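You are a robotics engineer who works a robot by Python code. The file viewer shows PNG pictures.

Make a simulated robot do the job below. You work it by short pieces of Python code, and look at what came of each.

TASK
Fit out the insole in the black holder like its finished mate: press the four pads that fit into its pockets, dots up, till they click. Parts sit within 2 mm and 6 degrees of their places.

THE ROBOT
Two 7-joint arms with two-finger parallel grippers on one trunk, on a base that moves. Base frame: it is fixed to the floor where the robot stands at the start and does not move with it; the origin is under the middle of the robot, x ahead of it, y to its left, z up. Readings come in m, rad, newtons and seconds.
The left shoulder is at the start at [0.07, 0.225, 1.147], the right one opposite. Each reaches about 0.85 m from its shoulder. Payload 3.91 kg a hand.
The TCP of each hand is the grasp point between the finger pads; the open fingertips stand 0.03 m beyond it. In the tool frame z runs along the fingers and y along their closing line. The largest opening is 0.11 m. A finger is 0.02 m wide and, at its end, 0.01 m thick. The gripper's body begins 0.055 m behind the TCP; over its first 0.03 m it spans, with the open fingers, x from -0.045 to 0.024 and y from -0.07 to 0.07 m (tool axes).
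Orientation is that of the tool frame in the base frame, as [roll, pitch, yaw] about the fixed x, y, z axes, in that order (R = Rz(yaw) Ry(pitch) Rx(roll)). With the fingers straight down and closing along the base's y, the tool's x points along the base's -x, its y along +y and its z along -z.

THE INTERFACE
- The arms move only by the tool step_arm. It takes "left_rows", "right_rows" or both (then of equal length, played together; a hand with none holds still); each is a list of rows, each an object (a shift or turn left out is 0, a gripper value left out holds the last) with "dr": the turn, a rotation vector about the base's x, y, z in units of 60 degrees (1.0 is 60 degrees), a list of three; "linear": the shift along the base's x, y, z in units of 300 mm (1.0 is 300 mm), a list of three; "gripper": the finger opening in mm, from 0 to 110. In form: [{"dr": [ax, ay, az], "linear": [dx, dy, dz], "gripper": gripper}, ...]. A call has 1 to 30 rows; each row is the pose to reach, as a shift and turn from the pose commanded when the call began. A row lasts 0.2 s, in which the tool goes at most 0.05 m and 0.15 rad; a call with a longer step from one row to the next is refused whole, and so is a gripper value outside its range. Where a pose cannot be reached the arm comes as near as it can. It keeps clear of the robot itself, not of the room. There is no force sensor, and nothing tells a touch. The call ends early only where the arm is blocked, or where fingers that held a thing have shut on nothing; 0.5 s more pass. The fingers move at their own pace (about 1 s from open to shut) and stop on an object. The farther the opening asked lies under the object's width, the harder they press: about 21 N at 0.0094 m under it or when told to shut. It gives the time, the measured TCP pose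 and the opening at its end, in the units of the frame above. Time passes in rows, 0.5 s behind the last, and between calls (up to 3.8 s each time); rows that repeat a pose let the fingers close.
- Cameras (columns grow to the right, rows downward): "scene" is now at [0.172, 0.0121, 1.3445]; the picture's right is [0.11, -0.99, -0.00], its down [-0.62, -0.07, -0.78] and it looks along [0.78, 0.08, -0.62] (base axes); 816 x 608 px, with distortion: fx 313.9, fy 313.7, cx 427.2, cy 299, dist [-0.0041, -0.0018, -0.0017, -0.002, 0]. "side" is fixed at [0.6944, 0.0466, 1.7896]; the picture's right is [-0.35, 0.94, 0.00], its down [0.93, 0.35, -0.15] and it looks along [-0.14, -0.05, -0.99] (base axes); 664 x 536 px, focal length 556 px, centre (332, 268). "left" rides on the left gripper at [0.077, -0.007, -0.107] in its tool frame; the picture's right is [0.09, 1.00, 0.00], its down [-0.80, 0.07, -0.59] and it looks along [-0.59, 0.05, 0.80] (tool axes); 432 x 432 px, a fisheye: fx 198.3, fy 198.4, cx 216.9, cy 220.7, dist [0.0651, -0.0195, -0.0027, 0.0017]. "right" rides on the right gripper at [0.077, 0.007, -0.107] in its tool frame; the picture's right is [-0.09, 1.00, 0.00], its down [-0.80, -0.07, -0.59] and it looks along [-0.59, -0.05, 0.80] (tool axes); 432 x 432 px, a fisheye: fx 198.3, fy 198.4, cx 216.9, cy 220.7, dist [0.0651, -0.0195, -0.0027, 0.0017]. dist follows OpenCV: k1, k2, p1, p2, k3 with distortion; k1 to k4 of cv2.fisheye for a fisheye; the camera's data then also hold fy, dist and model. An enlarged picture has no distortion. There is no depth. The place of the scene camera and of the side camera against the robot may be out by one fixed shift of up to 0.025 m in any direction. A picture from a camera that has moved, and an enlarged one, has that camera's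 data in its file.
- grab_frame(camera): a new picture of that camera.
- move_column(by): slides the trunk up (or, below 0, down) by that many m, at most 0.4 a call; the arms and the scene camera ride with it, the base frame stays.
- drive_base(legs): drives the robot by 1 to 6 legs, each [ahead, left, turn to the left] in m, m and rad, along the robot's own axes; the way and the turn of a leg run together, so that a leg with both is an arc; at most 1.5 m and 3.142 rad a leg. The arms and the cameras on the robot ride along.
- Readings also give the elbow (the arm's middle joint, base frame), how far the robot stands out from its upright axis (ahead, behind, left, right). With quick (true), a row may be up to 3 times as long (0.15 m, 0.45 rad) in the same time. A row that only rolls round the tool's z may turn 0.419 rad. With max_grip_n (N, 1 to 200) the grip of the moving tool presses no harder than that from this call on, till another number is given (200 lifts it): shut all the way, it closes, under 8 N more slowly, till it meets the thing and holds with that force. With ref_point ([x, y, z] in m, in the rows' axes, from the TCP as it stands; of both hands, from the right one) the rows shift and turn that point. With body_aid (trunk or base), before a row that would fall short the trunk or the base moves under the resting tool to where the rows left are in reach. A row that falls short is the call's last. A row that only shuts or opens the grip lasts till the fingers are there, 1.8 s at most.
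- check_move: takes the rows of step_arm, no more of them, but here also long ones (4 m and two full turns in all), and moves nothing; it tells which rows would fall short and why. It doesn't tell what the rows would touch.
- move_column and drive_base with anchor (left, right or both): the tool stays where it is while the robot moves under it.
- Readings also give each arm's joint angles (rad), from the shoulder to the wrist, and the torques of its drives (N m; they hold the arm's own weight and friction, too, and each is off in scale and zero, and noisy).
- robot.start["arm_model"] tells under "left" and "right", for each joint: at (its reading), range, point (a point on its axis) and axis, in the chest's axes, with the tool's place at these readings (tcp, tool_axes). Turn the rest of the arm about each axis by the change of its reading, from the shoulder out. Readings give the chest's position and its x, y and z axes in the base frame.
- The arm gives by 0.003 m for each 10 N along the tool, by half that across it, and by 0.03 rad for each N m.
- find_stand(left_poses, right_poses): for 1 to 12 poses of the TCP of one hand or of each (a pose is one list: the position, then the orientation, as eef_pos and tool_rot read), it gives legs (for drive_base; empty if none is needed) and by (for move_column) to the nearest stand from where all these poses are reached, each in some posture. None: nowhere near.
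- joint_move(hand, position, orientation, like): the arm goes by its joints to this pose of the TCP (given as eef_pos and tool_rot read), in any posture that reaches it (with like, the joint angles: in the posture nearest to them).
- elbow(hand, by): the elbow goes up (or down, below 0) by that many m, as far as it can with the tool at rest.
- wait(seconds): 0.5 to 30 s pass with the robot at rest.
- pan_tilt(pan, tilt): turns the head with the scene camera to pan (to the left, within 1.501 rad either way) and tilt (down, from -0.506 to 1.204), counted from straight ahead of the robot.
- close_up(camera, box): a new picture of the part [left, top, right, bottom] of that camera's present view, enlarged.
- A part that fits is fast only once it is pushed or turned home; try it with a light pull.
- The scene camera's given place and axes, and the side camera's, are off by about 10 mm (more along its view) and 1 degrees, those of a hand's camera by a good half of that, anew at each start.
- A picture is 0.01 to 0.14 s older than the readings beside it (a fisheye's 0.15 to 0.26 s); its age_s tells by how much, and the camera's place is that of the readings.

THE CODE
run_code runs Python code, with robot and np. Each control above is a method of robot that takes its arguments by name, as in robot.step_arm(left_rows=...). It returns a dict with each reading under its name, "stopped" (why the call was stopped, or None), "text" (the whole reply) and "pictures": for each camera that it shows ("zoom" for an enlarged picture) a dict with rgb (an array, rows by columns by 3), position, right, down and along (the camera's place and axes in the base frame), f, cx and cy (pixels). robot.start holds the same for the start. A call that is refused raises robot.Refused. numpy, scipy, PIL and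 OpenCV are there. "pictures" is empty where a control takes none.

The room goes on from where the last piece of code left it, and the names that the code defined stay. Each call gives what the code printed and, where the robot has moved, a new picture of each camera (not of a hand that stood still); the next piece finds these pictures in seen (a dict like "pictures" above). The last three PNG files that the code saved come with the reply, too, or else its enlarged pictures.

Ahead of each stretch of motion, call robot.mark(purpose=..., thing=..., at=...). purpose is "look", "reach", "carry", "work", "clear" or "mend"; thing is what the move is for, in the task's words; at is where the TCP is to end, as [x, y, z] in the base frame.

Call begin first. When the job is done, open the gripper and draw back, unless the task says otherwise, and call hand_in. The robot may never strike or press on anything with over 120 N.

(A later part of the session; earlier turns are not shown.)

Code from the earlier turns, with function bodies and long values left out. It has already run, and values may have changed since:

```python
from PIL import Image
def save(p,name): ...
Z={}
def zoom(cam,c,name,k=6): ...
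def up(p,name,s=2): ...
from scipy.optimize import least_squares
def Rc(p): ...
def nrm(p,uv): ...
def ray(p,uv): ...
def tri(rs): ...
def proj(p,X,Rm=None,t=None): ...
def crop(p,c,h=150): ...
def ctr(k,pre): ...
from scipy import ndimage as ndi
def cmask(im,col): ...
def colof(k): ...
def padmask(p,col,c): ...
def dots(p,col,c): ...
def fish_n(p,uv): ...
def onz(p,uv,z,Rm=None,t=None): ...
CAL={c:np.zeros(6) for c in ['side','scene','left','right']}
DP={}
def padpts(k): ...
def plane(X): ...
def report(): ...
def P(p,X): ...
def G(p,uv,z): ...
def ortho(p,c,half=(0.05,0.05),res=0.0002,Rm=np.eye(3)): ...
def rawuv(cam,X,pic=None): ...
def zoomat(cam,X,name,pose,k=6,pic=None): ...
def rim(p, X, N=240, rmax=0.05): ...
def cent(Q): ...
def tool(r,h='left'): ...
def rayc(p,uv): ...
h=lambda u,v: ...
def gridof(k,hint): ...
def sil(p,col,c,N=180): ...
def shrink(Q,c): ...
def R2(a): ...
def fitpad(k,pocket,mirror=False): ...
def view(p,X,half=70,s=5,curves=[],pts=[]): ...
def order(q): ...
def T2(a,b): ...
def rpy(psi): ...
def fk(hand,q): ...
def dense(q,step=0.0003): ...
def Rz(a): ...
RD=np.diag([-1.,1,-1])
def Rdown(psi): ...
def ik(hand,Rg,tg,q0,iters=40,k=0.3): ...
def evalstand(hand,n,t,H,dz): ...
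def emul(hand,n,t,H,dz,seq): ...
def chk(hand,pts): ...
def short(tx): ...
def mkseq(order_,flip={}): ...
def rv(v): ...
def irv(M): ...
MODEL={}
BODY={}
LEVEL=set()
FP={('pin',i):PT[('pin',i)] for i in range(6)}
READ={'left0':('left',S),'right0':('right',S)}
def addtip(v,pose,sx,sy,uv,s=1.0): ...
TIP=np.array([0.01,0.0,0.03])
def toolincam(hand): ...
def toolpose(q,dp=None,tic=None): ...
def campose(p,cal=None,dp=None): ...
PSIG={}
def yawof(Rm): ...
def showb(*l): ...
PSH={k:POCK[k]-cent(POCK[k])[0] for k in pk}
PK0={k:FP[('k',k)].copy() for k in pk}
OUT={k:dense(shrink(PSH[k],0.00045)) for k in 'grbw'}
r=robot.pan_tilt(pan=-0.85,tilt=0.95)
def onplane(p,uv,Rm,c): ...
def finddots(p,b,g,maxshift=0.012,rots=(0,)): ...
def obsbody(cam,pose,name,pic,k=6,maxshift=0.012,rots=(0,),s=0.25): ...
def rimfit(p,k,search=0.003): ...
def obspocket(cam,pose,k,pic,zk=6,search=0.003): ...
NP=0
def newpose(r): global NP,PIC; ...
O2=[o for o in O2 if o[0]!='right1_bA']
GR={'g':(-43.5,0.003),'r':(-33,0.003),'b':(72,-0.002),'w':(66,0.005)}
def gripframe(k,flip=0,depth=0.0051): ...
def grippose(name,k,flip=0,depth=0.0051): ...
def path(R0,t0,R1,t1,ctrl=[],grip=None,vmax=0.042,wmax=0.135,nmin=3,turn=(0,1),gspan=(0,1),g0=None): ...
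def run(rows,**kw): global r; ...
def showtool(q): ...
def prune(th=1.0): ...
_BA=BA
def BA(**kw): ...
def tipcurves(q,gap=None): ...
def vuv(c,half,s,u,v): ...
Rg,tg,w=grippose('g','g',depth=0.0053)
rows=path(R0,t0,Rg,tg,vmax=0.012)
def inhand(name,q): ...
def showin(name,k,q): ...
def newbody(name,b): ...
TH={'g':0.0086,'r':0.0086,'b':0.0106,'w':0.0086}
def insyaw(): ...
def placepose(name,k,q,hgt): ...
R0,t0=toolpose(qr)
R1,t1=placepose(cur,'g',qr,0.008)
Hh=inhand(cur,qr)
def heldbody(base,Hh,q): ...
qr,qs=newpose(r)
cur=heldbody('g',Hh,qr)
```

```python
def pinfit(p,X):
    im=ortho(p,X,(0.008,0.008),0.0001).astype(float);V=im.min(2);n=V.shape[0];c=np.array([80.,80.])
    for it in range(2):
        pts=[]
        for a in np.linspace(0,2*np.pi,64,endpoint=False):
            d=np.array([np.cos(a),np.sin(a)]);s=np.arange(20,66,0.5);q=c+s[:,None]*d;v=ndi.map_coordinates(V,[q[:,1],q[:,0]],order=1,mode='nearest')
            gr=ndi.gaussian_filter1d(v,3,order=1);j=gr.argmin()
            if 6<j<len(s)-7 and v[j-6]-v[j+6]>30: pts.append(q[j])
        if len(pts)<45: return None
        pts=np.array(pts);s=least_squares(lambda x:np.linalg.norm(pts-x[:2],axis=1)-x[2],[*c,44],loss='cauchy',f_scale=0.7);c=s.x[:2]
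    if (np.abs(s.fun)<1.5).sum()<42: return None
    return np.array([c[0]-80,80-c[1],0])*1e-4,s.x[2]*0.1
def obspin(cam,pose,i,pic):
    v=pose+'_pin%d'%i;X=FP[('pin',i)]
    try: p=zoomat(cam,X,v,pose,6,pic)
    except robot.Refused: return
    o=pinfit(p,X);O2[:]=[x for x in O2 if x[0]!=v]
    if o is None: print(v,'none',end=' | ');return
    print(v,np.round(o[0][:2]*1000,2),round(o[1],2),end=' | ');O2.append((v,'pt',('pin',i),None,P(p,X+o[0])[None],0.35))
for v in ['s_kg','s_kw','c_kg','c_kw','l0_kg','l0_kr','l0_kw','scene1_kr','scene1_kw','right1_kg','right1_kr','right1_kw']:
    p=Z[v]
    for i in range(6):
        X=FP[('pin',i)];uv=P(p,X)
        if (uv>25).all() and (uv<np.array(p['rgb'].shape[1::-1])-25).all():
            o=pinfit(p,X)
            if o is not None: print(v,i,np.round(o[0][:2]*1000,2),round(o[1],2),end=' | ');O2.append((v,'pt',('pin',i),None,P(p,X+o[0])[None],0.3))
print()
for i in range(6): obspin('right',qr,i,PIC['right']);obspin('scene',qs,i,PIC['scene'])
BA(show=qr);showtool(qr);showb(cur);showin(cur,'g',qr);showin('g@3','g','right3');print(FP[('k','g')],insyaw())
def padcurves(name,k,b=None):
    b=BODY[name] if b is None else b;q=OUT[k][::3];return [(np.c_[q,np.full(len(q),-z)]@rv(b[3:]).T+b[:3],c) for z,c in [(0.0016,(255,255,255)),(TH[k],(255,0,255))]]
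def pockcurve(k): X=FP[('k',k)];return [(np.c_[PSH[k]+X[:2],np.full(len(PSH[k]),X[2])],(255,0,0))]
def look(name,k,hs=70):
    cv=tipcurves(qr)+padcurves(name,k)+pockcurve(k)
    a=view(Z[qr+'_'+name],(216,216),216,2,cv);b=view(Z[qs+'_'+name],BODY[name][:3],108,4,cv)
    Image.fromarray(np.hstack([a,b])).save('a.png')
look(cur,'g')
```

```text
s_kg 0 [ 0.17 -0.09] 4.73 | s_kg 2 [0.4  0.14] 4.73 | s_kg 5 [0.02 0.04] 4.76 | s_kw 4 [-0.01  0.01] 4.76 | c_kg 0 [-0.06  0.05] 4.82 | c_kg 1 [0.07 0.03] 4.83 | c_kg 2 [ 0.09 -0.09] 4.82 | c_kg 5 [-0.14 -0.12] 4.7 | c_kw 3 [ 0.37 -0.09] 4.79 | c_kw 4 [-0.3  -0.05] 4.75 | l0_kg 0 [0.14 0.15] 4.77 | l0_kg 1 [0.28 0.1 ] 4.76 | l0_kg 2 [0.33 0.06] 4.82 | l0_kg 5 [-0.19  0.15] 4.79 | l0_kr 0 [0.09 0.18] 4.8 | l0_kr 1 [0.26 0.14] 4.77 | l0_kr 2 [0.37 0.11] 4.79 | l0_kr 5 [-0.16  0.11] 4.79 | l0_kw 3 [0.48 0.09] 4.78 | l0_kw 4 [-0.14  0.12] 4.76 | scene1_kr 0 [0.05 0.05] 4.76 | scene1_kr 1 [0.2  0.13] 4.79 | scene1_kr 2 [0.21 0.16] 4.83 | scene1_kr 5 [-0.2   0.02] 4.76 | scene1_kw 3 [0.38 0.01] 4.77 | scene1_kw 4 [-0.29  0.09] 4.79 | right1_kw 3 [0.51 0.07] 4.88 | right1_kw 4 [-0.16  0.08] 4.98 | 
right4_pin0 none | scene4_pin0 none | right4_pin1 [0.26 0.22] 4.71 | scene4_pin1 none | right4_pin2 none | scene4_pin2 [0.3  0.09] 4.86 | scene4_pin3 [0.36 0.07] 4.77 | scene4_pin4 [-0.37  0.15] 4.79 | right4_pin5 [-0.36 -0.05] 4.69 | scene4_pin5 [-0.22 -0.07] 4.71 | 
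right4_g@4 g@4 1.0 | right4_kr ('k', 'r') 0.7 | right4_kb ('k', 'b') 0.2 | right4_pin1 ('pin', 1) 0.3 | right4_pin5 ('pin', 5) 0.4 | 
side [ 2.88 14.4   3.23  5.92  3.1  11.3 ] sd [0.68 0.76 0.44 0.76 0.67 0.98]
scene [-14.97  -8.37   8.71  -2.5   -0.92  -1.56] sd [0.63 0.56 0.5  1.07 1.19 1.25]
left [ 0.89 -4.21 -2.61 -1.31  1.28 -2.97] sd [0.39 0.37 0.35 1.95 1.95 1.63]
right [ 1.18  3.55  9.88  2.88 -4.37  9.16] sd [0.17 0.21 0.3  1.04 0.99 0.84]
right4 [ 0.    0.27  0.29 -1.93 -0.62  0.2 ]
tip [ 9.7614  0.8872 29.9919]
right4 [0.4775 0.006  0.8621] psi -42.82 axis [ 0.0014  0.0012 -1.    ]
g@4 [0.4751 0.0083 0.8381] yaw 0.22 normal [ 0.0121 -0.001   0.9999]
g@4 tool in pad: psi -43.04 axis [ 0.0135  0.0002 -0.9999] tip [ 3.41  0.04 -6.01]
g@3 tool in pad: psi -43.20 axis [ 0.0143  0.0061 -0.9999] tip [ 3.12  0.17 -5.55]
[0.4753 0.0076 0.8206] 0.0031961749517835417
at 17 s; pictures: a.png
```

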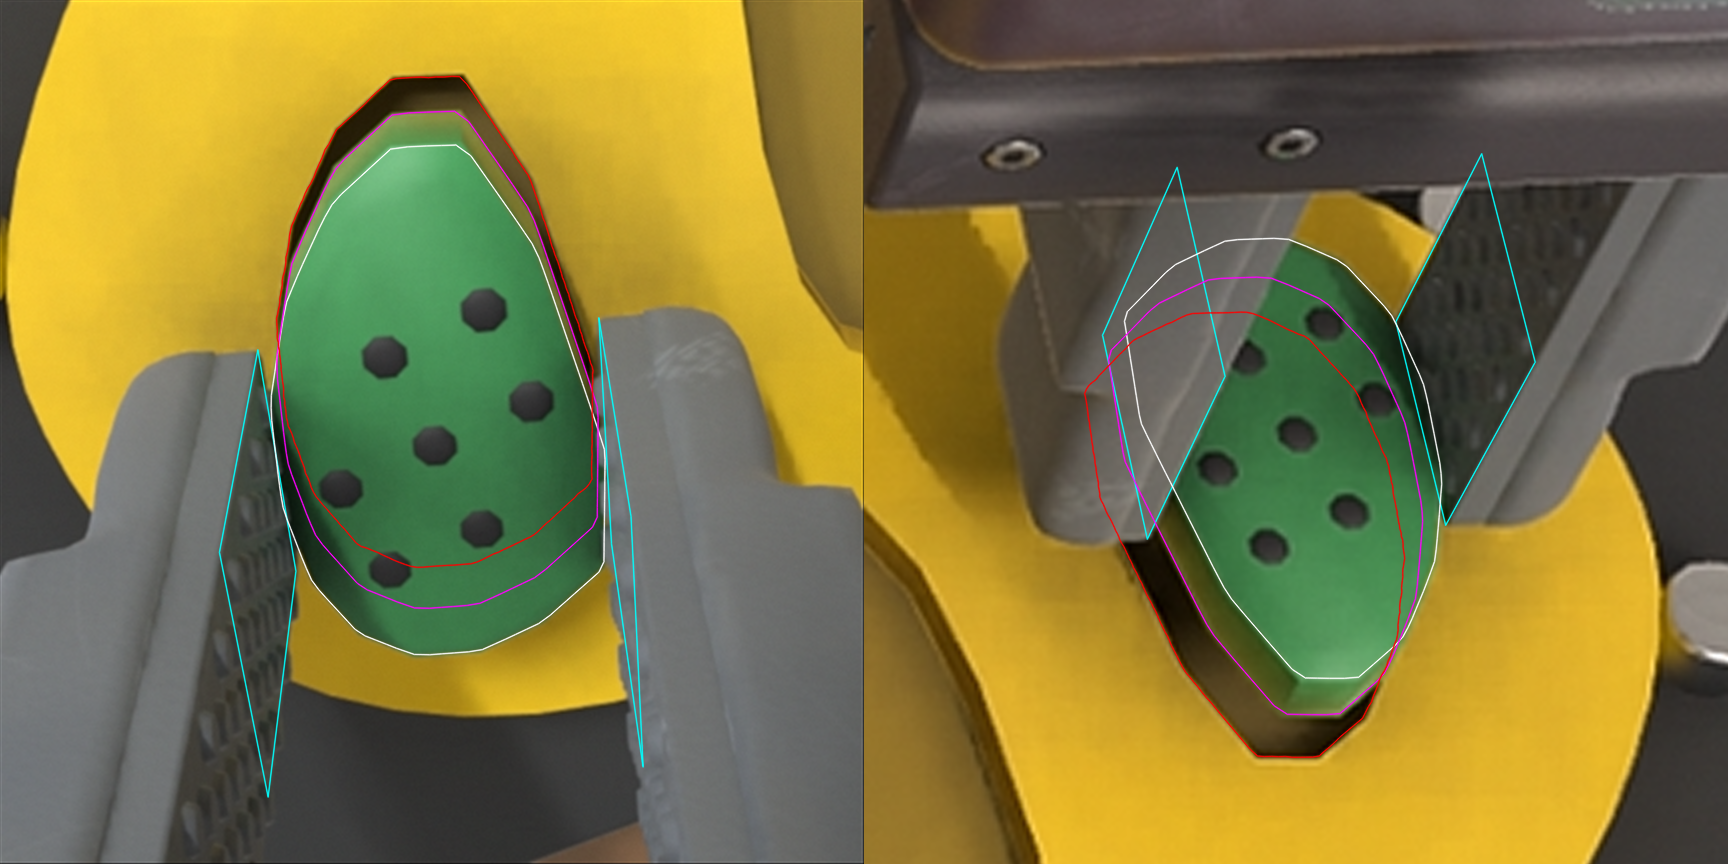

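```python
def mkH(k,psi,tip): return Rdown(psi),Rz(GR[k][0])@(np.array(tip)*1e-3)+[0,0,0.03]
Hh=mkH('g',-43.1,[3.1,0.08,-5.5])
def target(Hh,k,hgt):
    Rb=Rz(insyaw());return Rb@Hh[0],FP[('k',k)]+[0,0,TH[k]+hgt]+Rb@Hh[1]
def paderr(Hh,k):
    R_,t_=toolpose(qr);Rb=R_@Hh[0].T;c=t_-Rb@Hh[1]-Rb[:,2]*TH[k]
    print('pad bottom by hand',np.round((c-FP[('k',k)])*1000,2),'yaw %.2f'%yawof(Rb),Rb[:,2],'tips over top %.2f'%((t_[2]-0.03-FP[('k',k)][2])*1000))
def padrel(name,k):
    b=BODY[name];Rb=rv(b[3:]);print(name,'bottom by dots',np.round((b[:3]-Rb[:,2]*TH[k]-FP[('k',k)])*1000,2),'yaw %.2f'%yawof(Rb),Rb[:,2])
EMPTY=list('grbw');SEATED=[]
def survey(base,k,Hh=None,b0=None,side=True):
    global qr,qs,cur
    qr,qs=newpose(r)
    cur=heldbody(base,Hh,qr) if Hh is not None else newbody('%s@%d'%(base,NP),b0)
    obsbody('right',qr,cur,PIC['right'],k=5 if k=='g' else 4,maxshift=0.005)
    for n in ['fg','fw',cur]+SEATED: obsbody('scene',qs,n,PIC['scene'],maxshift=0.005)
    for n in SEATED: obsbody('right',qr,n,PIC['right'],k=4,maxshift=0.004)
    for n in EMPTY:
        if n!=k: obspocket('scene',qs,n,PIC['scene']);obspocket('right',qr,n,PIC['right'],zk=4)
    for i in range(6): obspin('right',qr,i,PIC['right'])
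    BA(verbose=0);showtool(qr);padrel(cur,k);showin(cur,k,qr)
    if Hh is not None: paderr(Hh,k)
    look(cur,k)
paderr(Hh,'g')
R0,t0=toolpose(qr);R1,t1=target(Hh,'g',0.0012)
rows=path(R0,t0,R1,t1,vmax=0.006);run(rows)
survey('g','g',Hh)
```

```text
pad bottom by hand [-0.08  0.46  8.37] yaw 0.28 [-0.0014 -0.0012  1.    ] tips over top 11.47
4 rows; stopped None t 18.3 [0.4789, 0.0054, 0.8526] [3.137, -0.002, 2.387] gap 0.024 
 q [1.52, 2.023, -2.096, 2.278, -1.1, -0.337, 2.541] tau [1.0, 0.49, 6.04, 1.15, -0.02, -0.08, 0.03] chest [0.2623, 0.4062, 1.2463]
right5 cam in tool [  77.2    5.5 -106.9] [2.7 2.8 0.7]
right5_g@5 7/7 [-0.4 -0. ] | scene5_fg 7/7 [-0.  0.] | scene5_fw 15/15 [0. 0.] | scene5_g@5 5/7 [ 1.  -0.4] | scene5_kr [-0.01  0.03] bias 0.02 frac 0.86 | right5_kr [-1.8  -0.69] bias -0.28 frac 0.73 | scene5_kb [0.08 0.07] bias -0.00 frac 0.87 | right5_kb [-2.02 -1.55] bias -0.39 frac 0.76 | scene5_kw [-0.01 -0.02] bias 0.01 frac 0.90 | right5_kw refused
right5_pin0 none | right5_pin1 [-1.15  0.17] 4.69 | right5_pin2 none | right5_pin5 none | scene5_g@5 g@5 2.1 | 

right5 [0.4781 0.0054 0.8532] psi -43.28 axis [-0.0004  0.0039 -1.    ]
g@5 bottom by dots [0.25 0.21 0.11] yaw -0.23 [ 0.015  -0.003   0.9999]
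g@5 tool in pad: psi -43.04 axis [ 0.0146  0.0009 -0.9999] tip [ 3.41  0.08 -5.91]
pad bottom by hand [ 0.51 -0.   -0.33] yaw -0.18 [ 0.0004 -0.0039  1.    ] tips over top 2.76
at 18 s; pictures: scene, right, side, a.png
```

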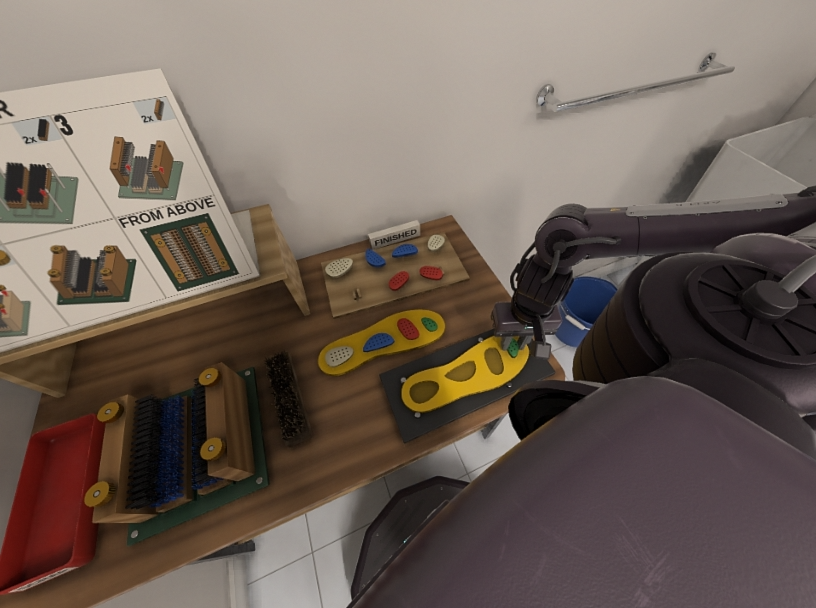

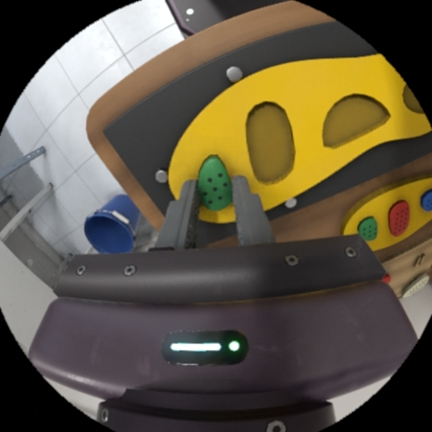

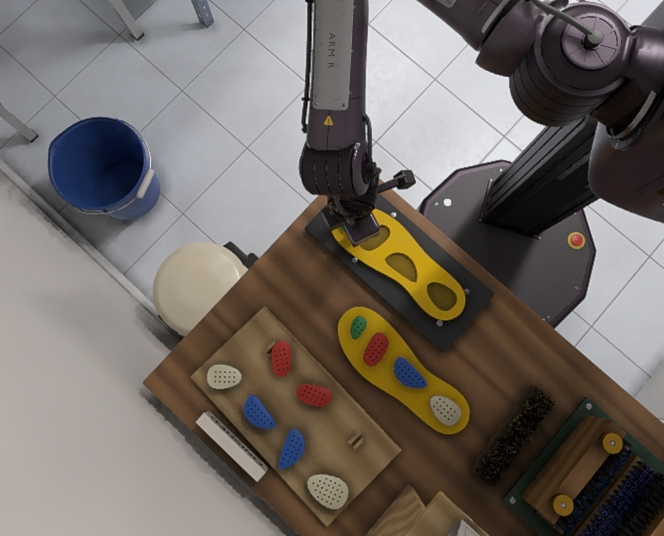

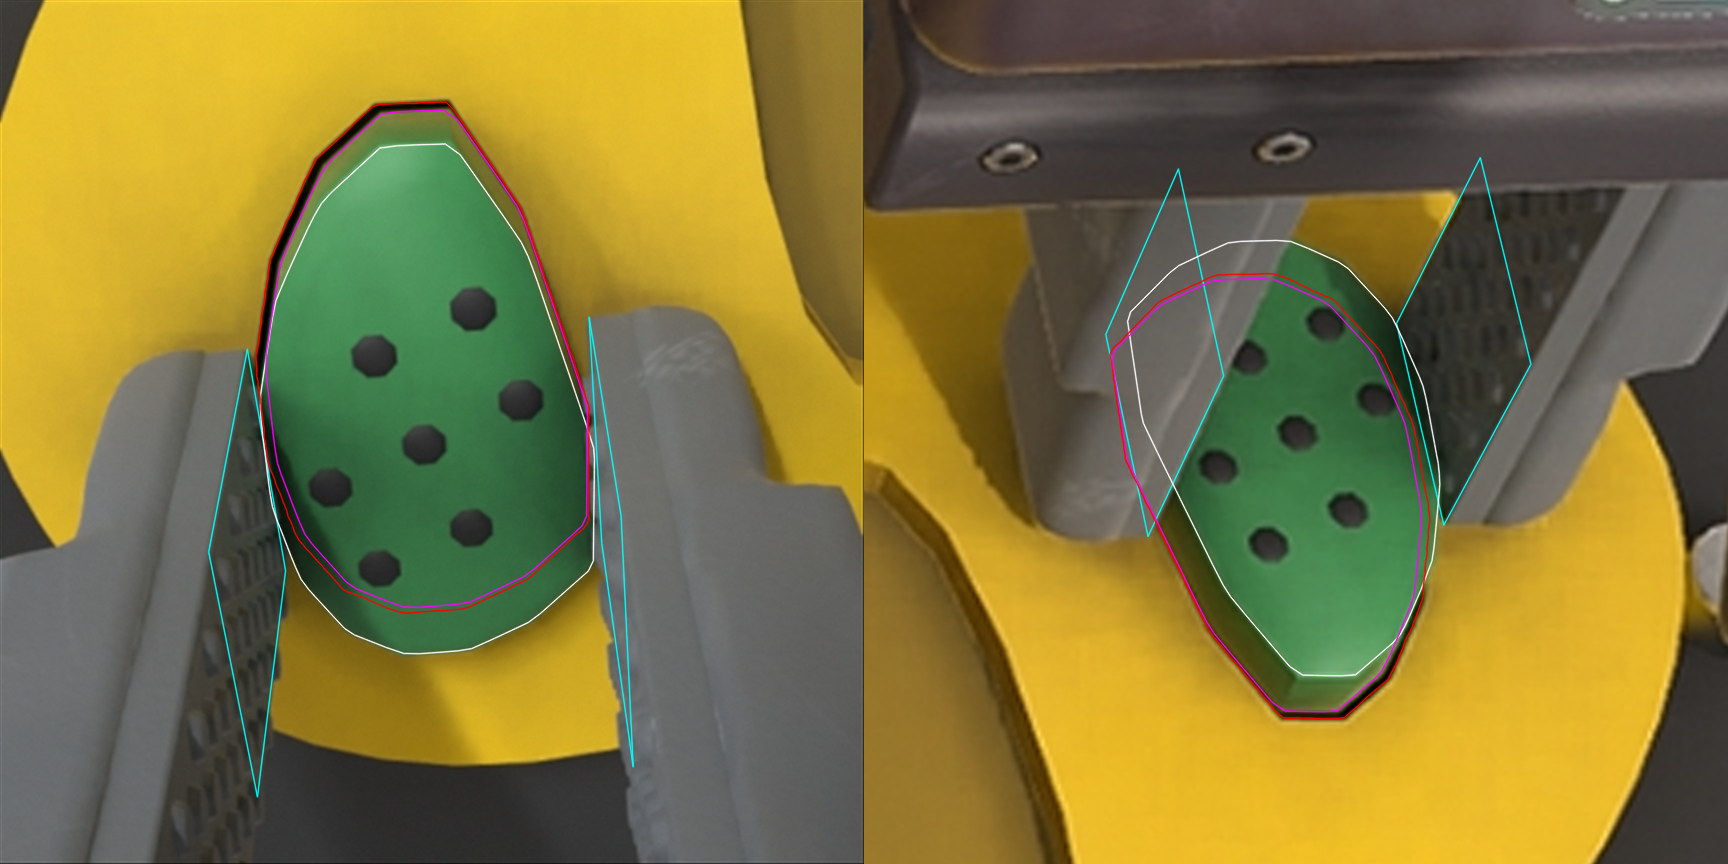

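```python
def lin(d,**kw): return dict(linear=[float(v)/0.3 for v in d],**kw)
d=np.array([-0.0003,-0.00015,-0.0023])
run([lin(d*[1,1,0.5]),lin(d)])
survey('g','g',Hh)
```

```text
2 rows; stopped None t 19.0 [0.4783, 0.0048, 0.8513] [3.137, 0.0, 2.387] gap 0.024 
 q [1.517, 2.025, -2.103, 2.276, -1.089, -0.34, 2.534] tau [0.19, 1.37, 6.08, 1.39, -0.13, 0.03, -0.02] chest [0.2624, 0.4063, 1.2464]
right6 cam in tool [  76.5    6.5 -107.6] [-0.4  3.1  1.2]
right6_g@6 7/7 [0.  0.1] | scene6_fg 7/7 [0.  0.1] | scene6_fw 15/15 [0.  0.1] | scene6_g@6 5/7 [-0.4  0.9] | scene6_kr [0.41 0.24] bias 0.01 frac 0.83 | right6_kr [ 0.84 -0.7 ] bias -0.01 frac 0.94 | scene6_kb [0.32 0.38] bias -0.01 frac 0.75 | right6_kb [ 0.84 -0.57] bias -0.08 frac 0.76 | scene6_kw [0.03 0.33] bias 0.00 frac 0.85 | right6_kw refused
right6_pin0 none | right6_pin1 [ 0.4  -0.82] 4.74 | right6_pin2 [ 0.61 -0.85] 4.77 | right6_pin5 none | scene6_g@6 g@6 2.4 | 

right6 [0.4778 0.0054 0.8509] psi -43.25 axis [ 0.0002  0.0044 -1.    ]
g@6 bottom by dots [-0.18  0.51 -1.91] yaw -0.20 [ 0.0154 -0.0059  0.9999]
g@6 tool in pad: psi -43.05 axis [ 0.0157 -0.0014 -0.9999] tip [ 3.57  0.04 -6.23]
pad bottom by hand [ 0.16  0.16 -2.69] yaw -0.15 [-0.0002 -0.0044  1.    ] tips over top 0.40
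at 19 s; pictures: scene, side, a.png
```

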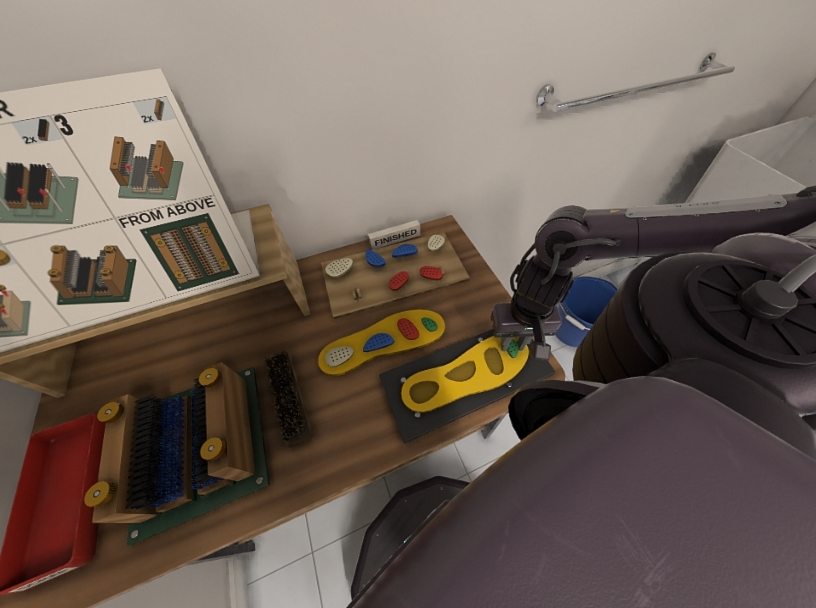

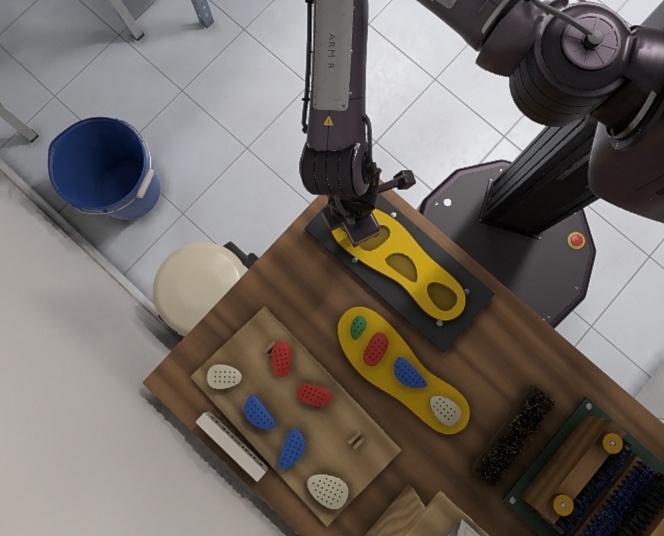

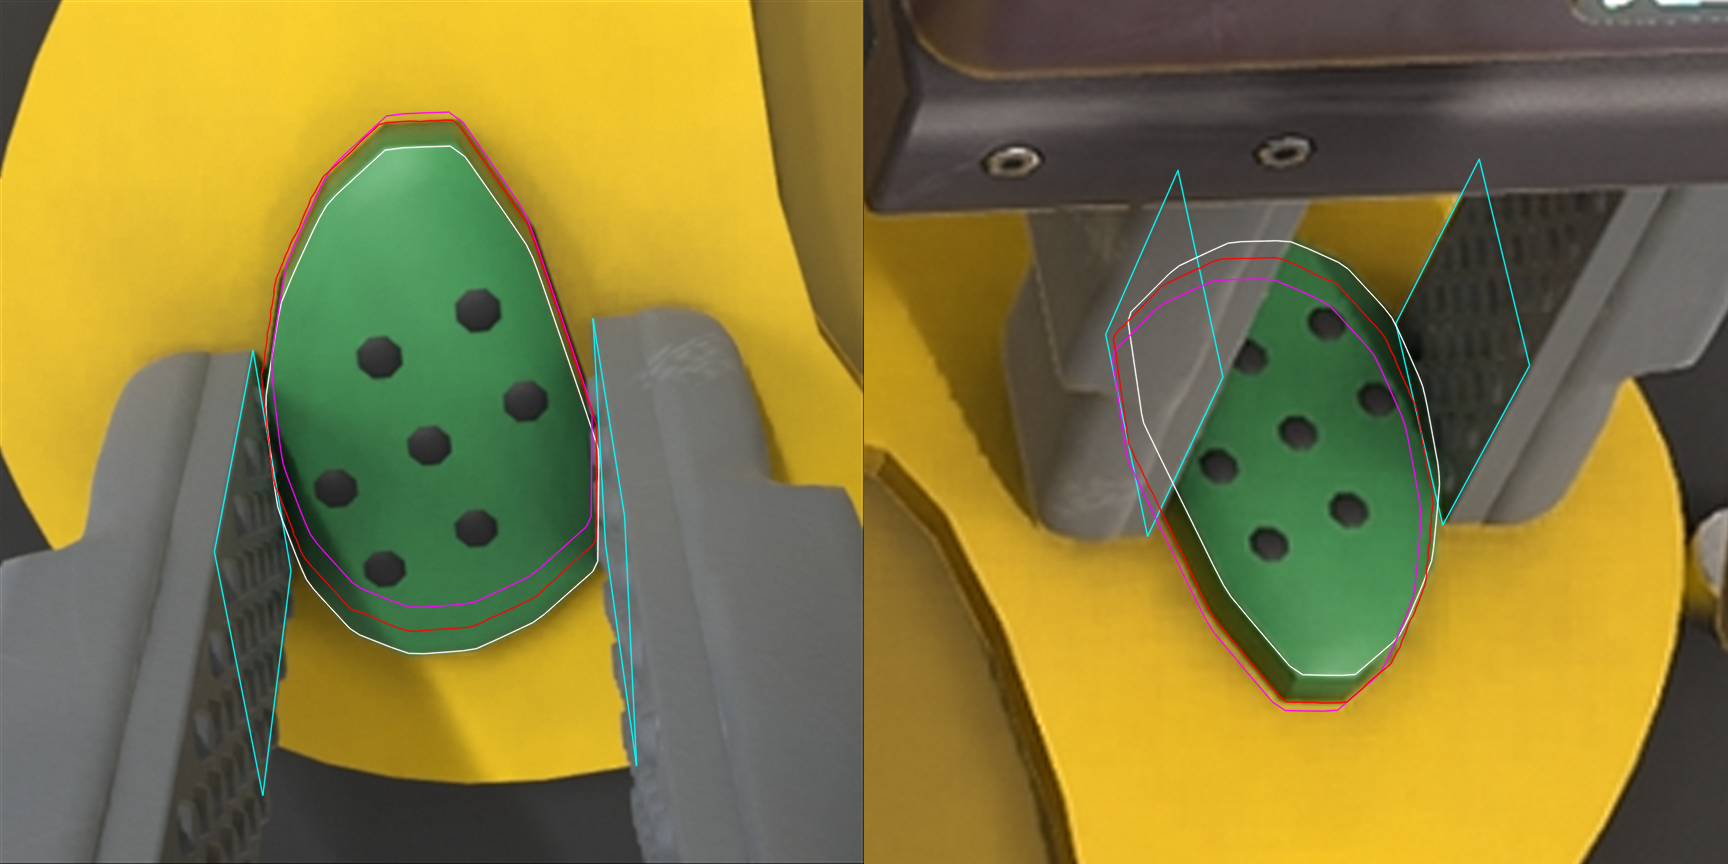

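```python
ZTIE=set()
def _BA(sp=0.0006,sr=0.002,verbose=1,show='',iters=5):
    keys=[('c',c) for c in CAL]+[('d',q) for q in sorted({Z[o[0]]['pose'] for o in O2}|set(READ)) if q!='side0']+[('b',b) for b in BODY]+[('p',q) for q in FP]+[('t',0)]
    src={'c':CAL,'d':DP,'b':BODY,'p':FP,'t':{0:TIP}}
    V={k:np.array(src[k[0]].get(k[1],np.zeros(6)),float) for k in keys};off={};n=0
    for k in keys: off[k]=n;n+=len(V[k])
    tic={hd:toolincam(hd) for hd in('left','right')}
    cal={k[1]:V[k] for k in keys if k[0]=='c'};dp={k[1]:V[k] for k in keys if k[0]=='d'}
    pri={'side':[.018]*3+[.015]*3,'scene':[.018]*3+[.015]*3,'left':[.004,.004,.006]+[.007]*3,'right':[.004,.004,.006]+[.007]*3}
    def mk(o):
        v,kind,nm,L,uv,s=o;p=Z[v];dep=[('c',p['cam'])]+([('d',p['pose'])] if p['pose']!='side0' else [])
        dep+={'body':[('b',nm)],'pt':[('p',nm)],'tip':[('t',0),('d',nm)]}[kind]
        def f():
            if kind=='body': b=V[('b',nm)];X=L@rv(b[3:]).T+b[:3]
            elif kind=='pt': X=V[('p',nm)][None]
            else:
                Rt,tt=toolpose(nm,dp,tic);T=V[('t',0)];hd,r=READ[nm];X=np.c_[L[:,0]*T[0],L[:,1]*(r[hd+'_finger_gap']/2+T[1]),np.full(len(L),T[2])]@Rt.T+tt
            e=(proj(p,X,*campose(p,cal,dp))-0.5-uv)
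            if kind=='body' and len(e)>3: m=e.mean(0);return np.r_[((e-m)/(0.6*s)).ravel(),m/(0.8*s)]
            return (e/s).ravel()
        return f,list(dict.fromkeys(dep)),o
    F=[mk(o) for o in O2]
    for k in keys:
        if k[0]=='c': F.append((lambda k=k:V[k]/pri[k[1]],[k],None))
        if k[0]=='d': F.append((lambda k=k:V[k]/PSIG.get(k[1],[sp]*3+[sr]*3 if k[1][0]!='s' else [0.0002]*3+[0.0004]*3),[k],None))
        if k[0]=='b' and k[1] in LEVEL: F.append((lambda k=k:rv(V[k][3:])[:2,2]/0.001,[k],None))
        if k[0]=='b' and k[1] in ZTIE: F.append((lambda k=k:np.array([V[k][2]-V[('p',('k','b'))][2]])/0.00005,[k,('p',('k','b'))],None))
    F.append((lambda:(V[('t',0)]-[.01,0,.03])/[.001,.001,.0002],[('t',0)],None))
    for grp in ('pin','k'):
        dep=[k for k in keys if k[0]=='p' and k[1][0]==grp]
        F.append((lambda dep=dep:(lambda z:(z-z.mean())/0.00005)(np.array([V[k][2] for k in dep])),dep,None))
    for it in range(iters):
        H=np.zeros((n,n));g=np.zeros(n)
        for f,dep,o in F:
            r=f();cols=[];idx=[]
            for k in dep:
                for j in range(len(V[k])):
                    V[k][j]+=1e-6;cols.append((f()-r)/1e-6);V[k][j]-=1e-6;idx.append(off[k]+j)
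            J=np.array(cols).T;w=1/(1+(r/3)**2) if (o is not None and it>=2) else np.ones(len(r))
            H[np.ix_(idx,idx)]+=J.T@(J*w[:,None]);g[idx]+=J.T@(w*r)
        dx=-np.linalg.solve(H+1e-1*np.eye(n),g)
        for k in keys: V[k]+=dx[off[k]:off[k]+len(V[k])]
    for k in keys:
        if k[0]=='t': TIP[:]=V[k]
        else: src[k[0]][k[1]]=V[k]
    if verbose:
        for f,dep,o in F:
            if o is not None:
                e=np.sqrt((f()**2).mean())
                if e>1.7 or (show and show in o[0]): print(o[0],o[2],round(float(e),1),end=' | ')
    print()
def BA(verbose=1,**kw): _BA(verbose=0,iters=3);prune();_BA(iters=4,**kw)
pc0=np.mean([FP[('k',k)] for k in 'grbw'],0);PKL={k:np.r_[(FP[('k',k)]-pc0)[:2],0] for k in 'grbw'}
def newins(free=False):
    global INSB
    INSB=newbody('ins@%d'%NP,BODY[INSB] if 'INSB' in globals() else np.r_[pc0,0,0,0])
    if not free: LEVEL.add(INSB);ZTIE.add(INSB)
newins()
O2[:]=[(o[0],'body',INSB,PKL[o[2][1]][None],o[4],o[5]) if (o[1]=='pt' and o[2][0]=='k' and Z[o[0]]['pose'] in(qr,qs)) else o for o in O2]
def PKT(k): b=BODY[INSB];return b[:3]+rv(b[3:])@PKL[k]
def insyaw(): return yawof(rv(BODY[INSB][3:]))
_rimfit=rimfit
def rimfit(p,k,search=0.003):
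    old,sh=FP[('k',k)],PSH[k];FP[('k',k)]=PKT(k);PSH[k]=sh@R2(np.radians(insyaw())).T
    try: return _rimfit(p,k,search)
    finally: FP[('k',k)]=old;PSH[k]=sh
def obspocket(cam,pose,k,pic,zk=6,search=0.003,tag=None):
    v=(tag or pose)+'_k'+k;X=PKT(k)
    try: p=zoomat(cam,X,v,pose,zk,pic)
    except robot.Refused as e: return
    o=rimfit(p,k,search);O2[:]=[x for x in O2 if x[0]!=v]
    if o is None or o[2]<0.3 or o[3]>0.45: return
    print(v,np.round(o[0]*1000,2),'%.2f'%o[2],end=' | ')
    O2.append((v,'body',INSB,PKL[k][None],P(p,X+np.r_[o[0],0])[None],0.25*max(1,o[3]/0.13)))
def obsbody(cam,pose,name,pic,k=6,maxshift=0.012,rots=(0,),s=0.25,tag=None,onins=None):
    v=(tag or pose)+'_'+name;g=MODEL[name.split('@')[0]]
    if onins is None: b=BODY[name]
    else: bi=BODY[INSB];Ri=rv(bi[3:]);b=np.r_[bi[:3]+Ri@onins[1],irv(Ri@onins[0])]
    try: p=zoomat(cam,b[:3],v,pose,k,pic)
    except robot.Refused as e: return
    o=finddots(p,b,g,maxshift,rots)
    O2[:]=[x for x in O2 if not(x[0]==v and x[1]=='body')]
    if o is None: return
    print(v,'%d/%d'%(len(o[0]),len(g)),np.round(o[2]*1000,1),end=' | ')
    O2.append((v,'body',name,g[o[0]],o[1],s) if onins is None else (v,'body',INSB,g[o[0]]@onins[0].T+onins[1],o[1],s))
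def target(Hh,k,hgt):
    Rb=Rz(insyaw());return Rb@Hh[0],PKT(k)+[0,0,TH[k]+hgt]+Rb@Hh[1]
def paderr(Hh,k):
    R_,t_=toolpose(qr);Rb=R_@Hh[0].T;c=t_-Rb@Hh[1]-Rb[:,2]*TH[k]
    print('pad bottom by hand',np.round((c-PKT(k))*1000,2),'yaw %.2f'%(yawof(Rb)-insyaw()),Rb[:,2])
def padrel(name,k):
    b=BODY[name];Rb=rv(b[3:]);print(name,'bottom by dots',np.round((b[:3]-Rb[:,2]*TH[k]-PKT(k))*1000,2),'yaw %.2f'%(yawof(Rb)-insyaw()),Rb[:,2])
def pockcurve(k): X=PKT(k);return [(np.c_[PSH[k],0*PSH[k][:,0]]@rv(BODY[INSB][3:]).T+X,(255,0,0))]
SEATED={}
def survey(base,k,Hh=None,b0=None,moved=True,free=False):
    global qr,qs,cur
    qr,qs=newpose(r)
    if moved: newins(free)
    cur=heldbody(base,Hh,qr) if Hh is not None else newbody('%s@%d'%(base,NP),BODY[cur] if b0 is None else b0)
    obsbody('right',qr,cur,PIC['right'],k=5 if k=='g' else 4,maxshift=0.005)
    obsbody('side','side0',cur,PIC['side'],maxshift=0.004,tag='side%d'%NP)
    for n in ['fg','fw',cur]: obsbody('scene',qs,n,PIC['scene'],maxshift=0.004)
    for n in ['fg','fr','fw']: obsbody('right',qr,n,PIC['right'],maxshift=0.004)
    for cam,q,zk,tag in [('scene',qs,6,None),('right',qr,4,None),('side','side0',6,'side%d'%NP)]:
        for n,T in SEATED.items(): obsbody(cam,q,n,PIC[cam],k=zk,maxshift=0.004,tag=tag,onins=T)
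        for n in EMPTY:
            if n!=k: obspocket(cam,q,n,PIC[cam],zk=zk,tag=tag)
    for i in range(6): obspin('right',qr,i,PIC['right'])
    BA();R_,t_=showtool(qr);print('tips over top %.2f'%((t_[2]-0.03-PKT(k)[2])*1000),'insole',np.round((BODY[INSB][:3]-np.mean([FP[('k',k)] for k in 'grbw'],0))*1000,2),np.round(np.degrees(BODY[INSB][3:]),2))
    padrel(cur,k);showin(cur,k,qr)
    if Hh is not None: paderr(Hh,k)
    look(cur,k)
BA();print(BODY[INSB]-np.r_[pc0,0,0,0]);padrel(cur,'g');paderr(Hh,'g')
R0,t0=toolpose(qr);tp=PKT('g')+[0,0,0.03+0.004]
robot.mark(purpose='work',thing='green pad',at=[float(v) for v in tp])
d=tp+[0,0,0.008]-t0;print(d)
run([lin([0,0,0],gripper=30),lin(d*[0.2,0.2,0.5]),lin(d),lin(d,gripper=0)])
survey('g','g')
```

```text
[ 0.0002  0.0002 -0.      0.0001 -0.      0.002 ]
g@6 bottom by dots [-0.46  0.41 -1.82] yaw -0.30 [ 0.0141 -0.0059  0.9999]
pad bottom by hand [-0.17  0.12 -2.45] yaw -0.25 [-0.0004 -0.0052  1.    ]
[-0.0021  0.0021  0.0114]
4 rows; stopped None t 22.3 [0.4757, 0.0066, 0.8627] [3.141, 0.001, 2.386] gap 0.0001 
 q [1.527, 2.053, -2.073, 2.309, -1.134, -0.339, 2.552] tau [0.88, 0.52, 6.59, 1.56, -0.13, -0.01, 0.08] chest [0.2623, 0.4063, 1.2465]
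right7 cam in tool [  78.     6.8 -106.9] [-1.9 -0.7 -0.1]
scene7_fg 7/7 [-0.  0.] | scene7_fw 15/15 [-0.  0.] | right7_fg 7/7 [ 0.1 -0.3] | right7_fr 15/15 [ 0.1 -0.3] | scene7_kr [ 0.01 -0.08] 0.85 | scene7_kb [0.07 0.01] 0.83 | scene7_kw [-0.01 -0.04] 0.88 | right7_kr [-0.   -0.37] 0.91 | right7_kb [ 0.12 -0.11] 0.72 | side7_kr [ 0.07 -0.12] 0.56 | side7_kb [ 0.06 -0.04] 0.90 | side7_kw [ 0.05 -0.05] 0.91 | right7_pin0 none | right7_pin1 [-0.28 -0.53] 4.75 | right7_pin2 [-0.2  -0.24] 4.79 | right7_pin5 [-0.03 -0.35] 4.78 | 

right7 [0.4756 0.0079 0.8618] psi -43.27 axis [ 0.0041  0.001  -1.    ]
tips over top 11.18 insole [0.28 0.18 0.  ] [-0.    0.    0.14]
g@7 bottom by dots [-0.63  0.62 -1.97] yaw -0.33 [ 0.0141 -0.0059  0.9999]
g@7 tool in pad: psi -43.08 axis [ 0.0183 -0.0048 -0.9998] tip [0.2  0.06 4.56]
at 22 s; pictures: scene, right, side, a.png
```

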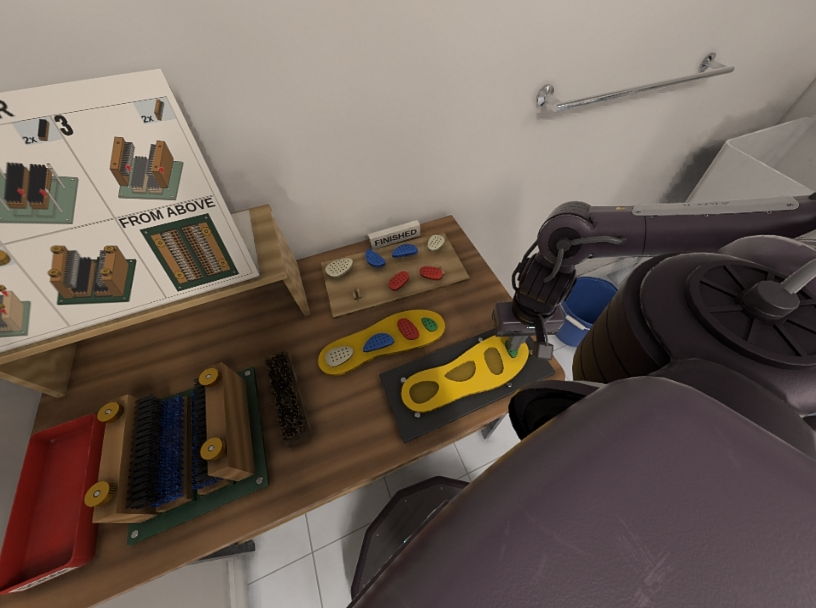

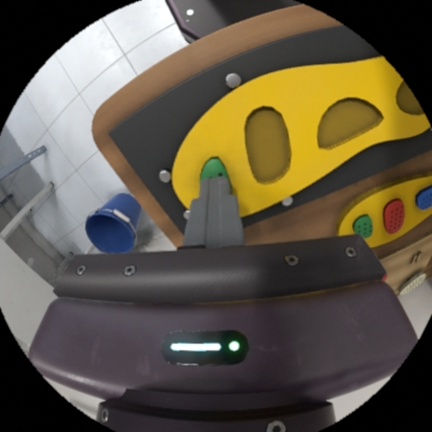

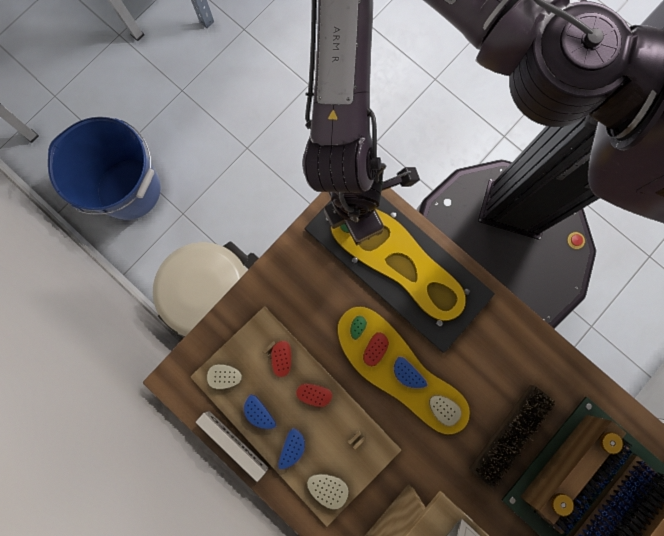

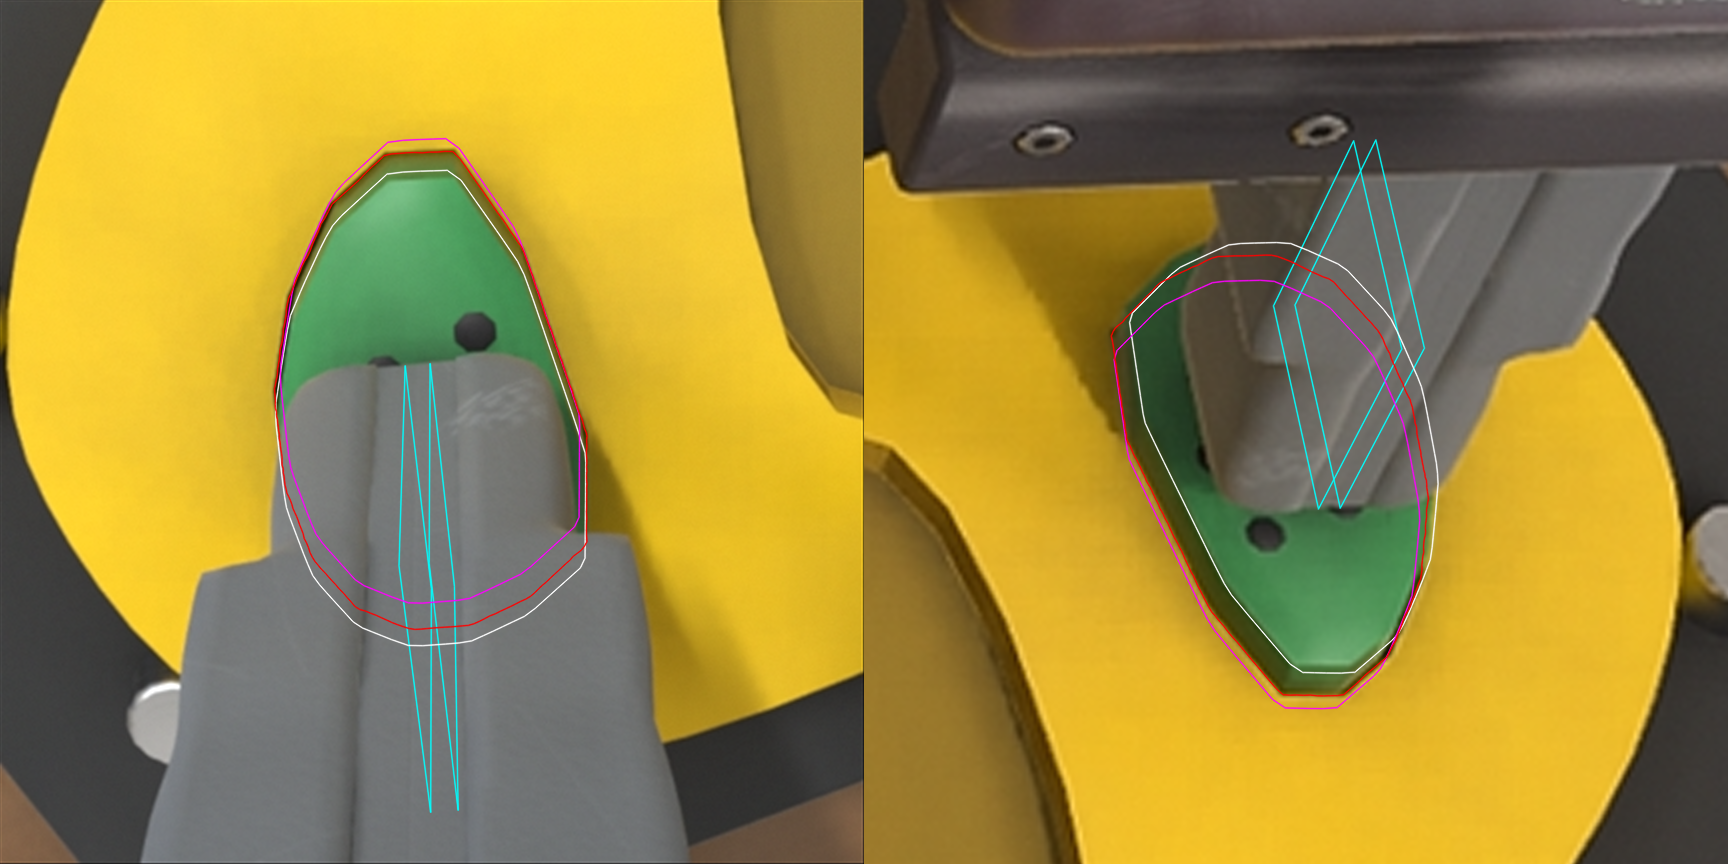

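```python
del BODY[cur];cur='g@6'
run([lin([0,0,-z]) for z in (0.003,0.006,0.009,0.012,0.0145)])
survey('g','g',b0=np.r_[PKT('g')+[0,0,0.004],0,0,0])
```

```text
5 rows; stopped None t 23.5 [0.4742, 0.0059, 0.8575] [-3.138, 0.003, 2.386] gap 0.0001 
 q [1.522, 2.032, -2.093, 2.288, -1.108, -0.346, 2.545] tau [-1.14, -0.7, 2.55, 1.03, 1.02, 0.62, 0.05] chest [0.2599, 0.4069, 1.247]
right8 cam in tool [  76.8    7.6 -105.5] [-1.9  1.5 -0.6]
scene8_fg 7/7 [-0.2 -0.1] | scene8_fw 15/15 [-0.1 -0.1] | right8_fg 7/7 [-2.  -0.4] | scene8_kr [-0.25 -0.04] 0.83 | scene8_kb [-0.27  0.07] 0.84 | scene8_kw [-0.2   0.04] 0.90 | right8_kr [-0.75  0.47] 0.84 | right8_kb [-0.83  0.11] 0.77 | side8_kr [-0.   -0.05] 0.58 | side8_kb [0.01 0.09] 0.90 | side8_kw [-0.    0.01] 0.92 | right8_pin0 none | right8_pin1 [-0.37  0.86] 4.69 | right8_pin2 [-0.38  0.34] 4.74 | right8_pin5 [-1.13  0.65] 4.75 | 

right8 [0.4752 0.0064 0.8564] psi -43.28 axis [ 0.0015 -0.0031 -1.    ]
tips over top 5.67 insole [ 0.25  0.21 -0.01] [-0.01  0.    0.13]
g@8 bottom by dots [ 0.1   0.03 -4.71] yaw -0.13 [0. 0. 1.]
g@8 tool in pad: psi -43.28 axis [ 0.0015 -0.0031 -1.    ] tip [ 0.29 -1.28  1.78]
at 24 s; pictures: scene, right, side, a.png
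```

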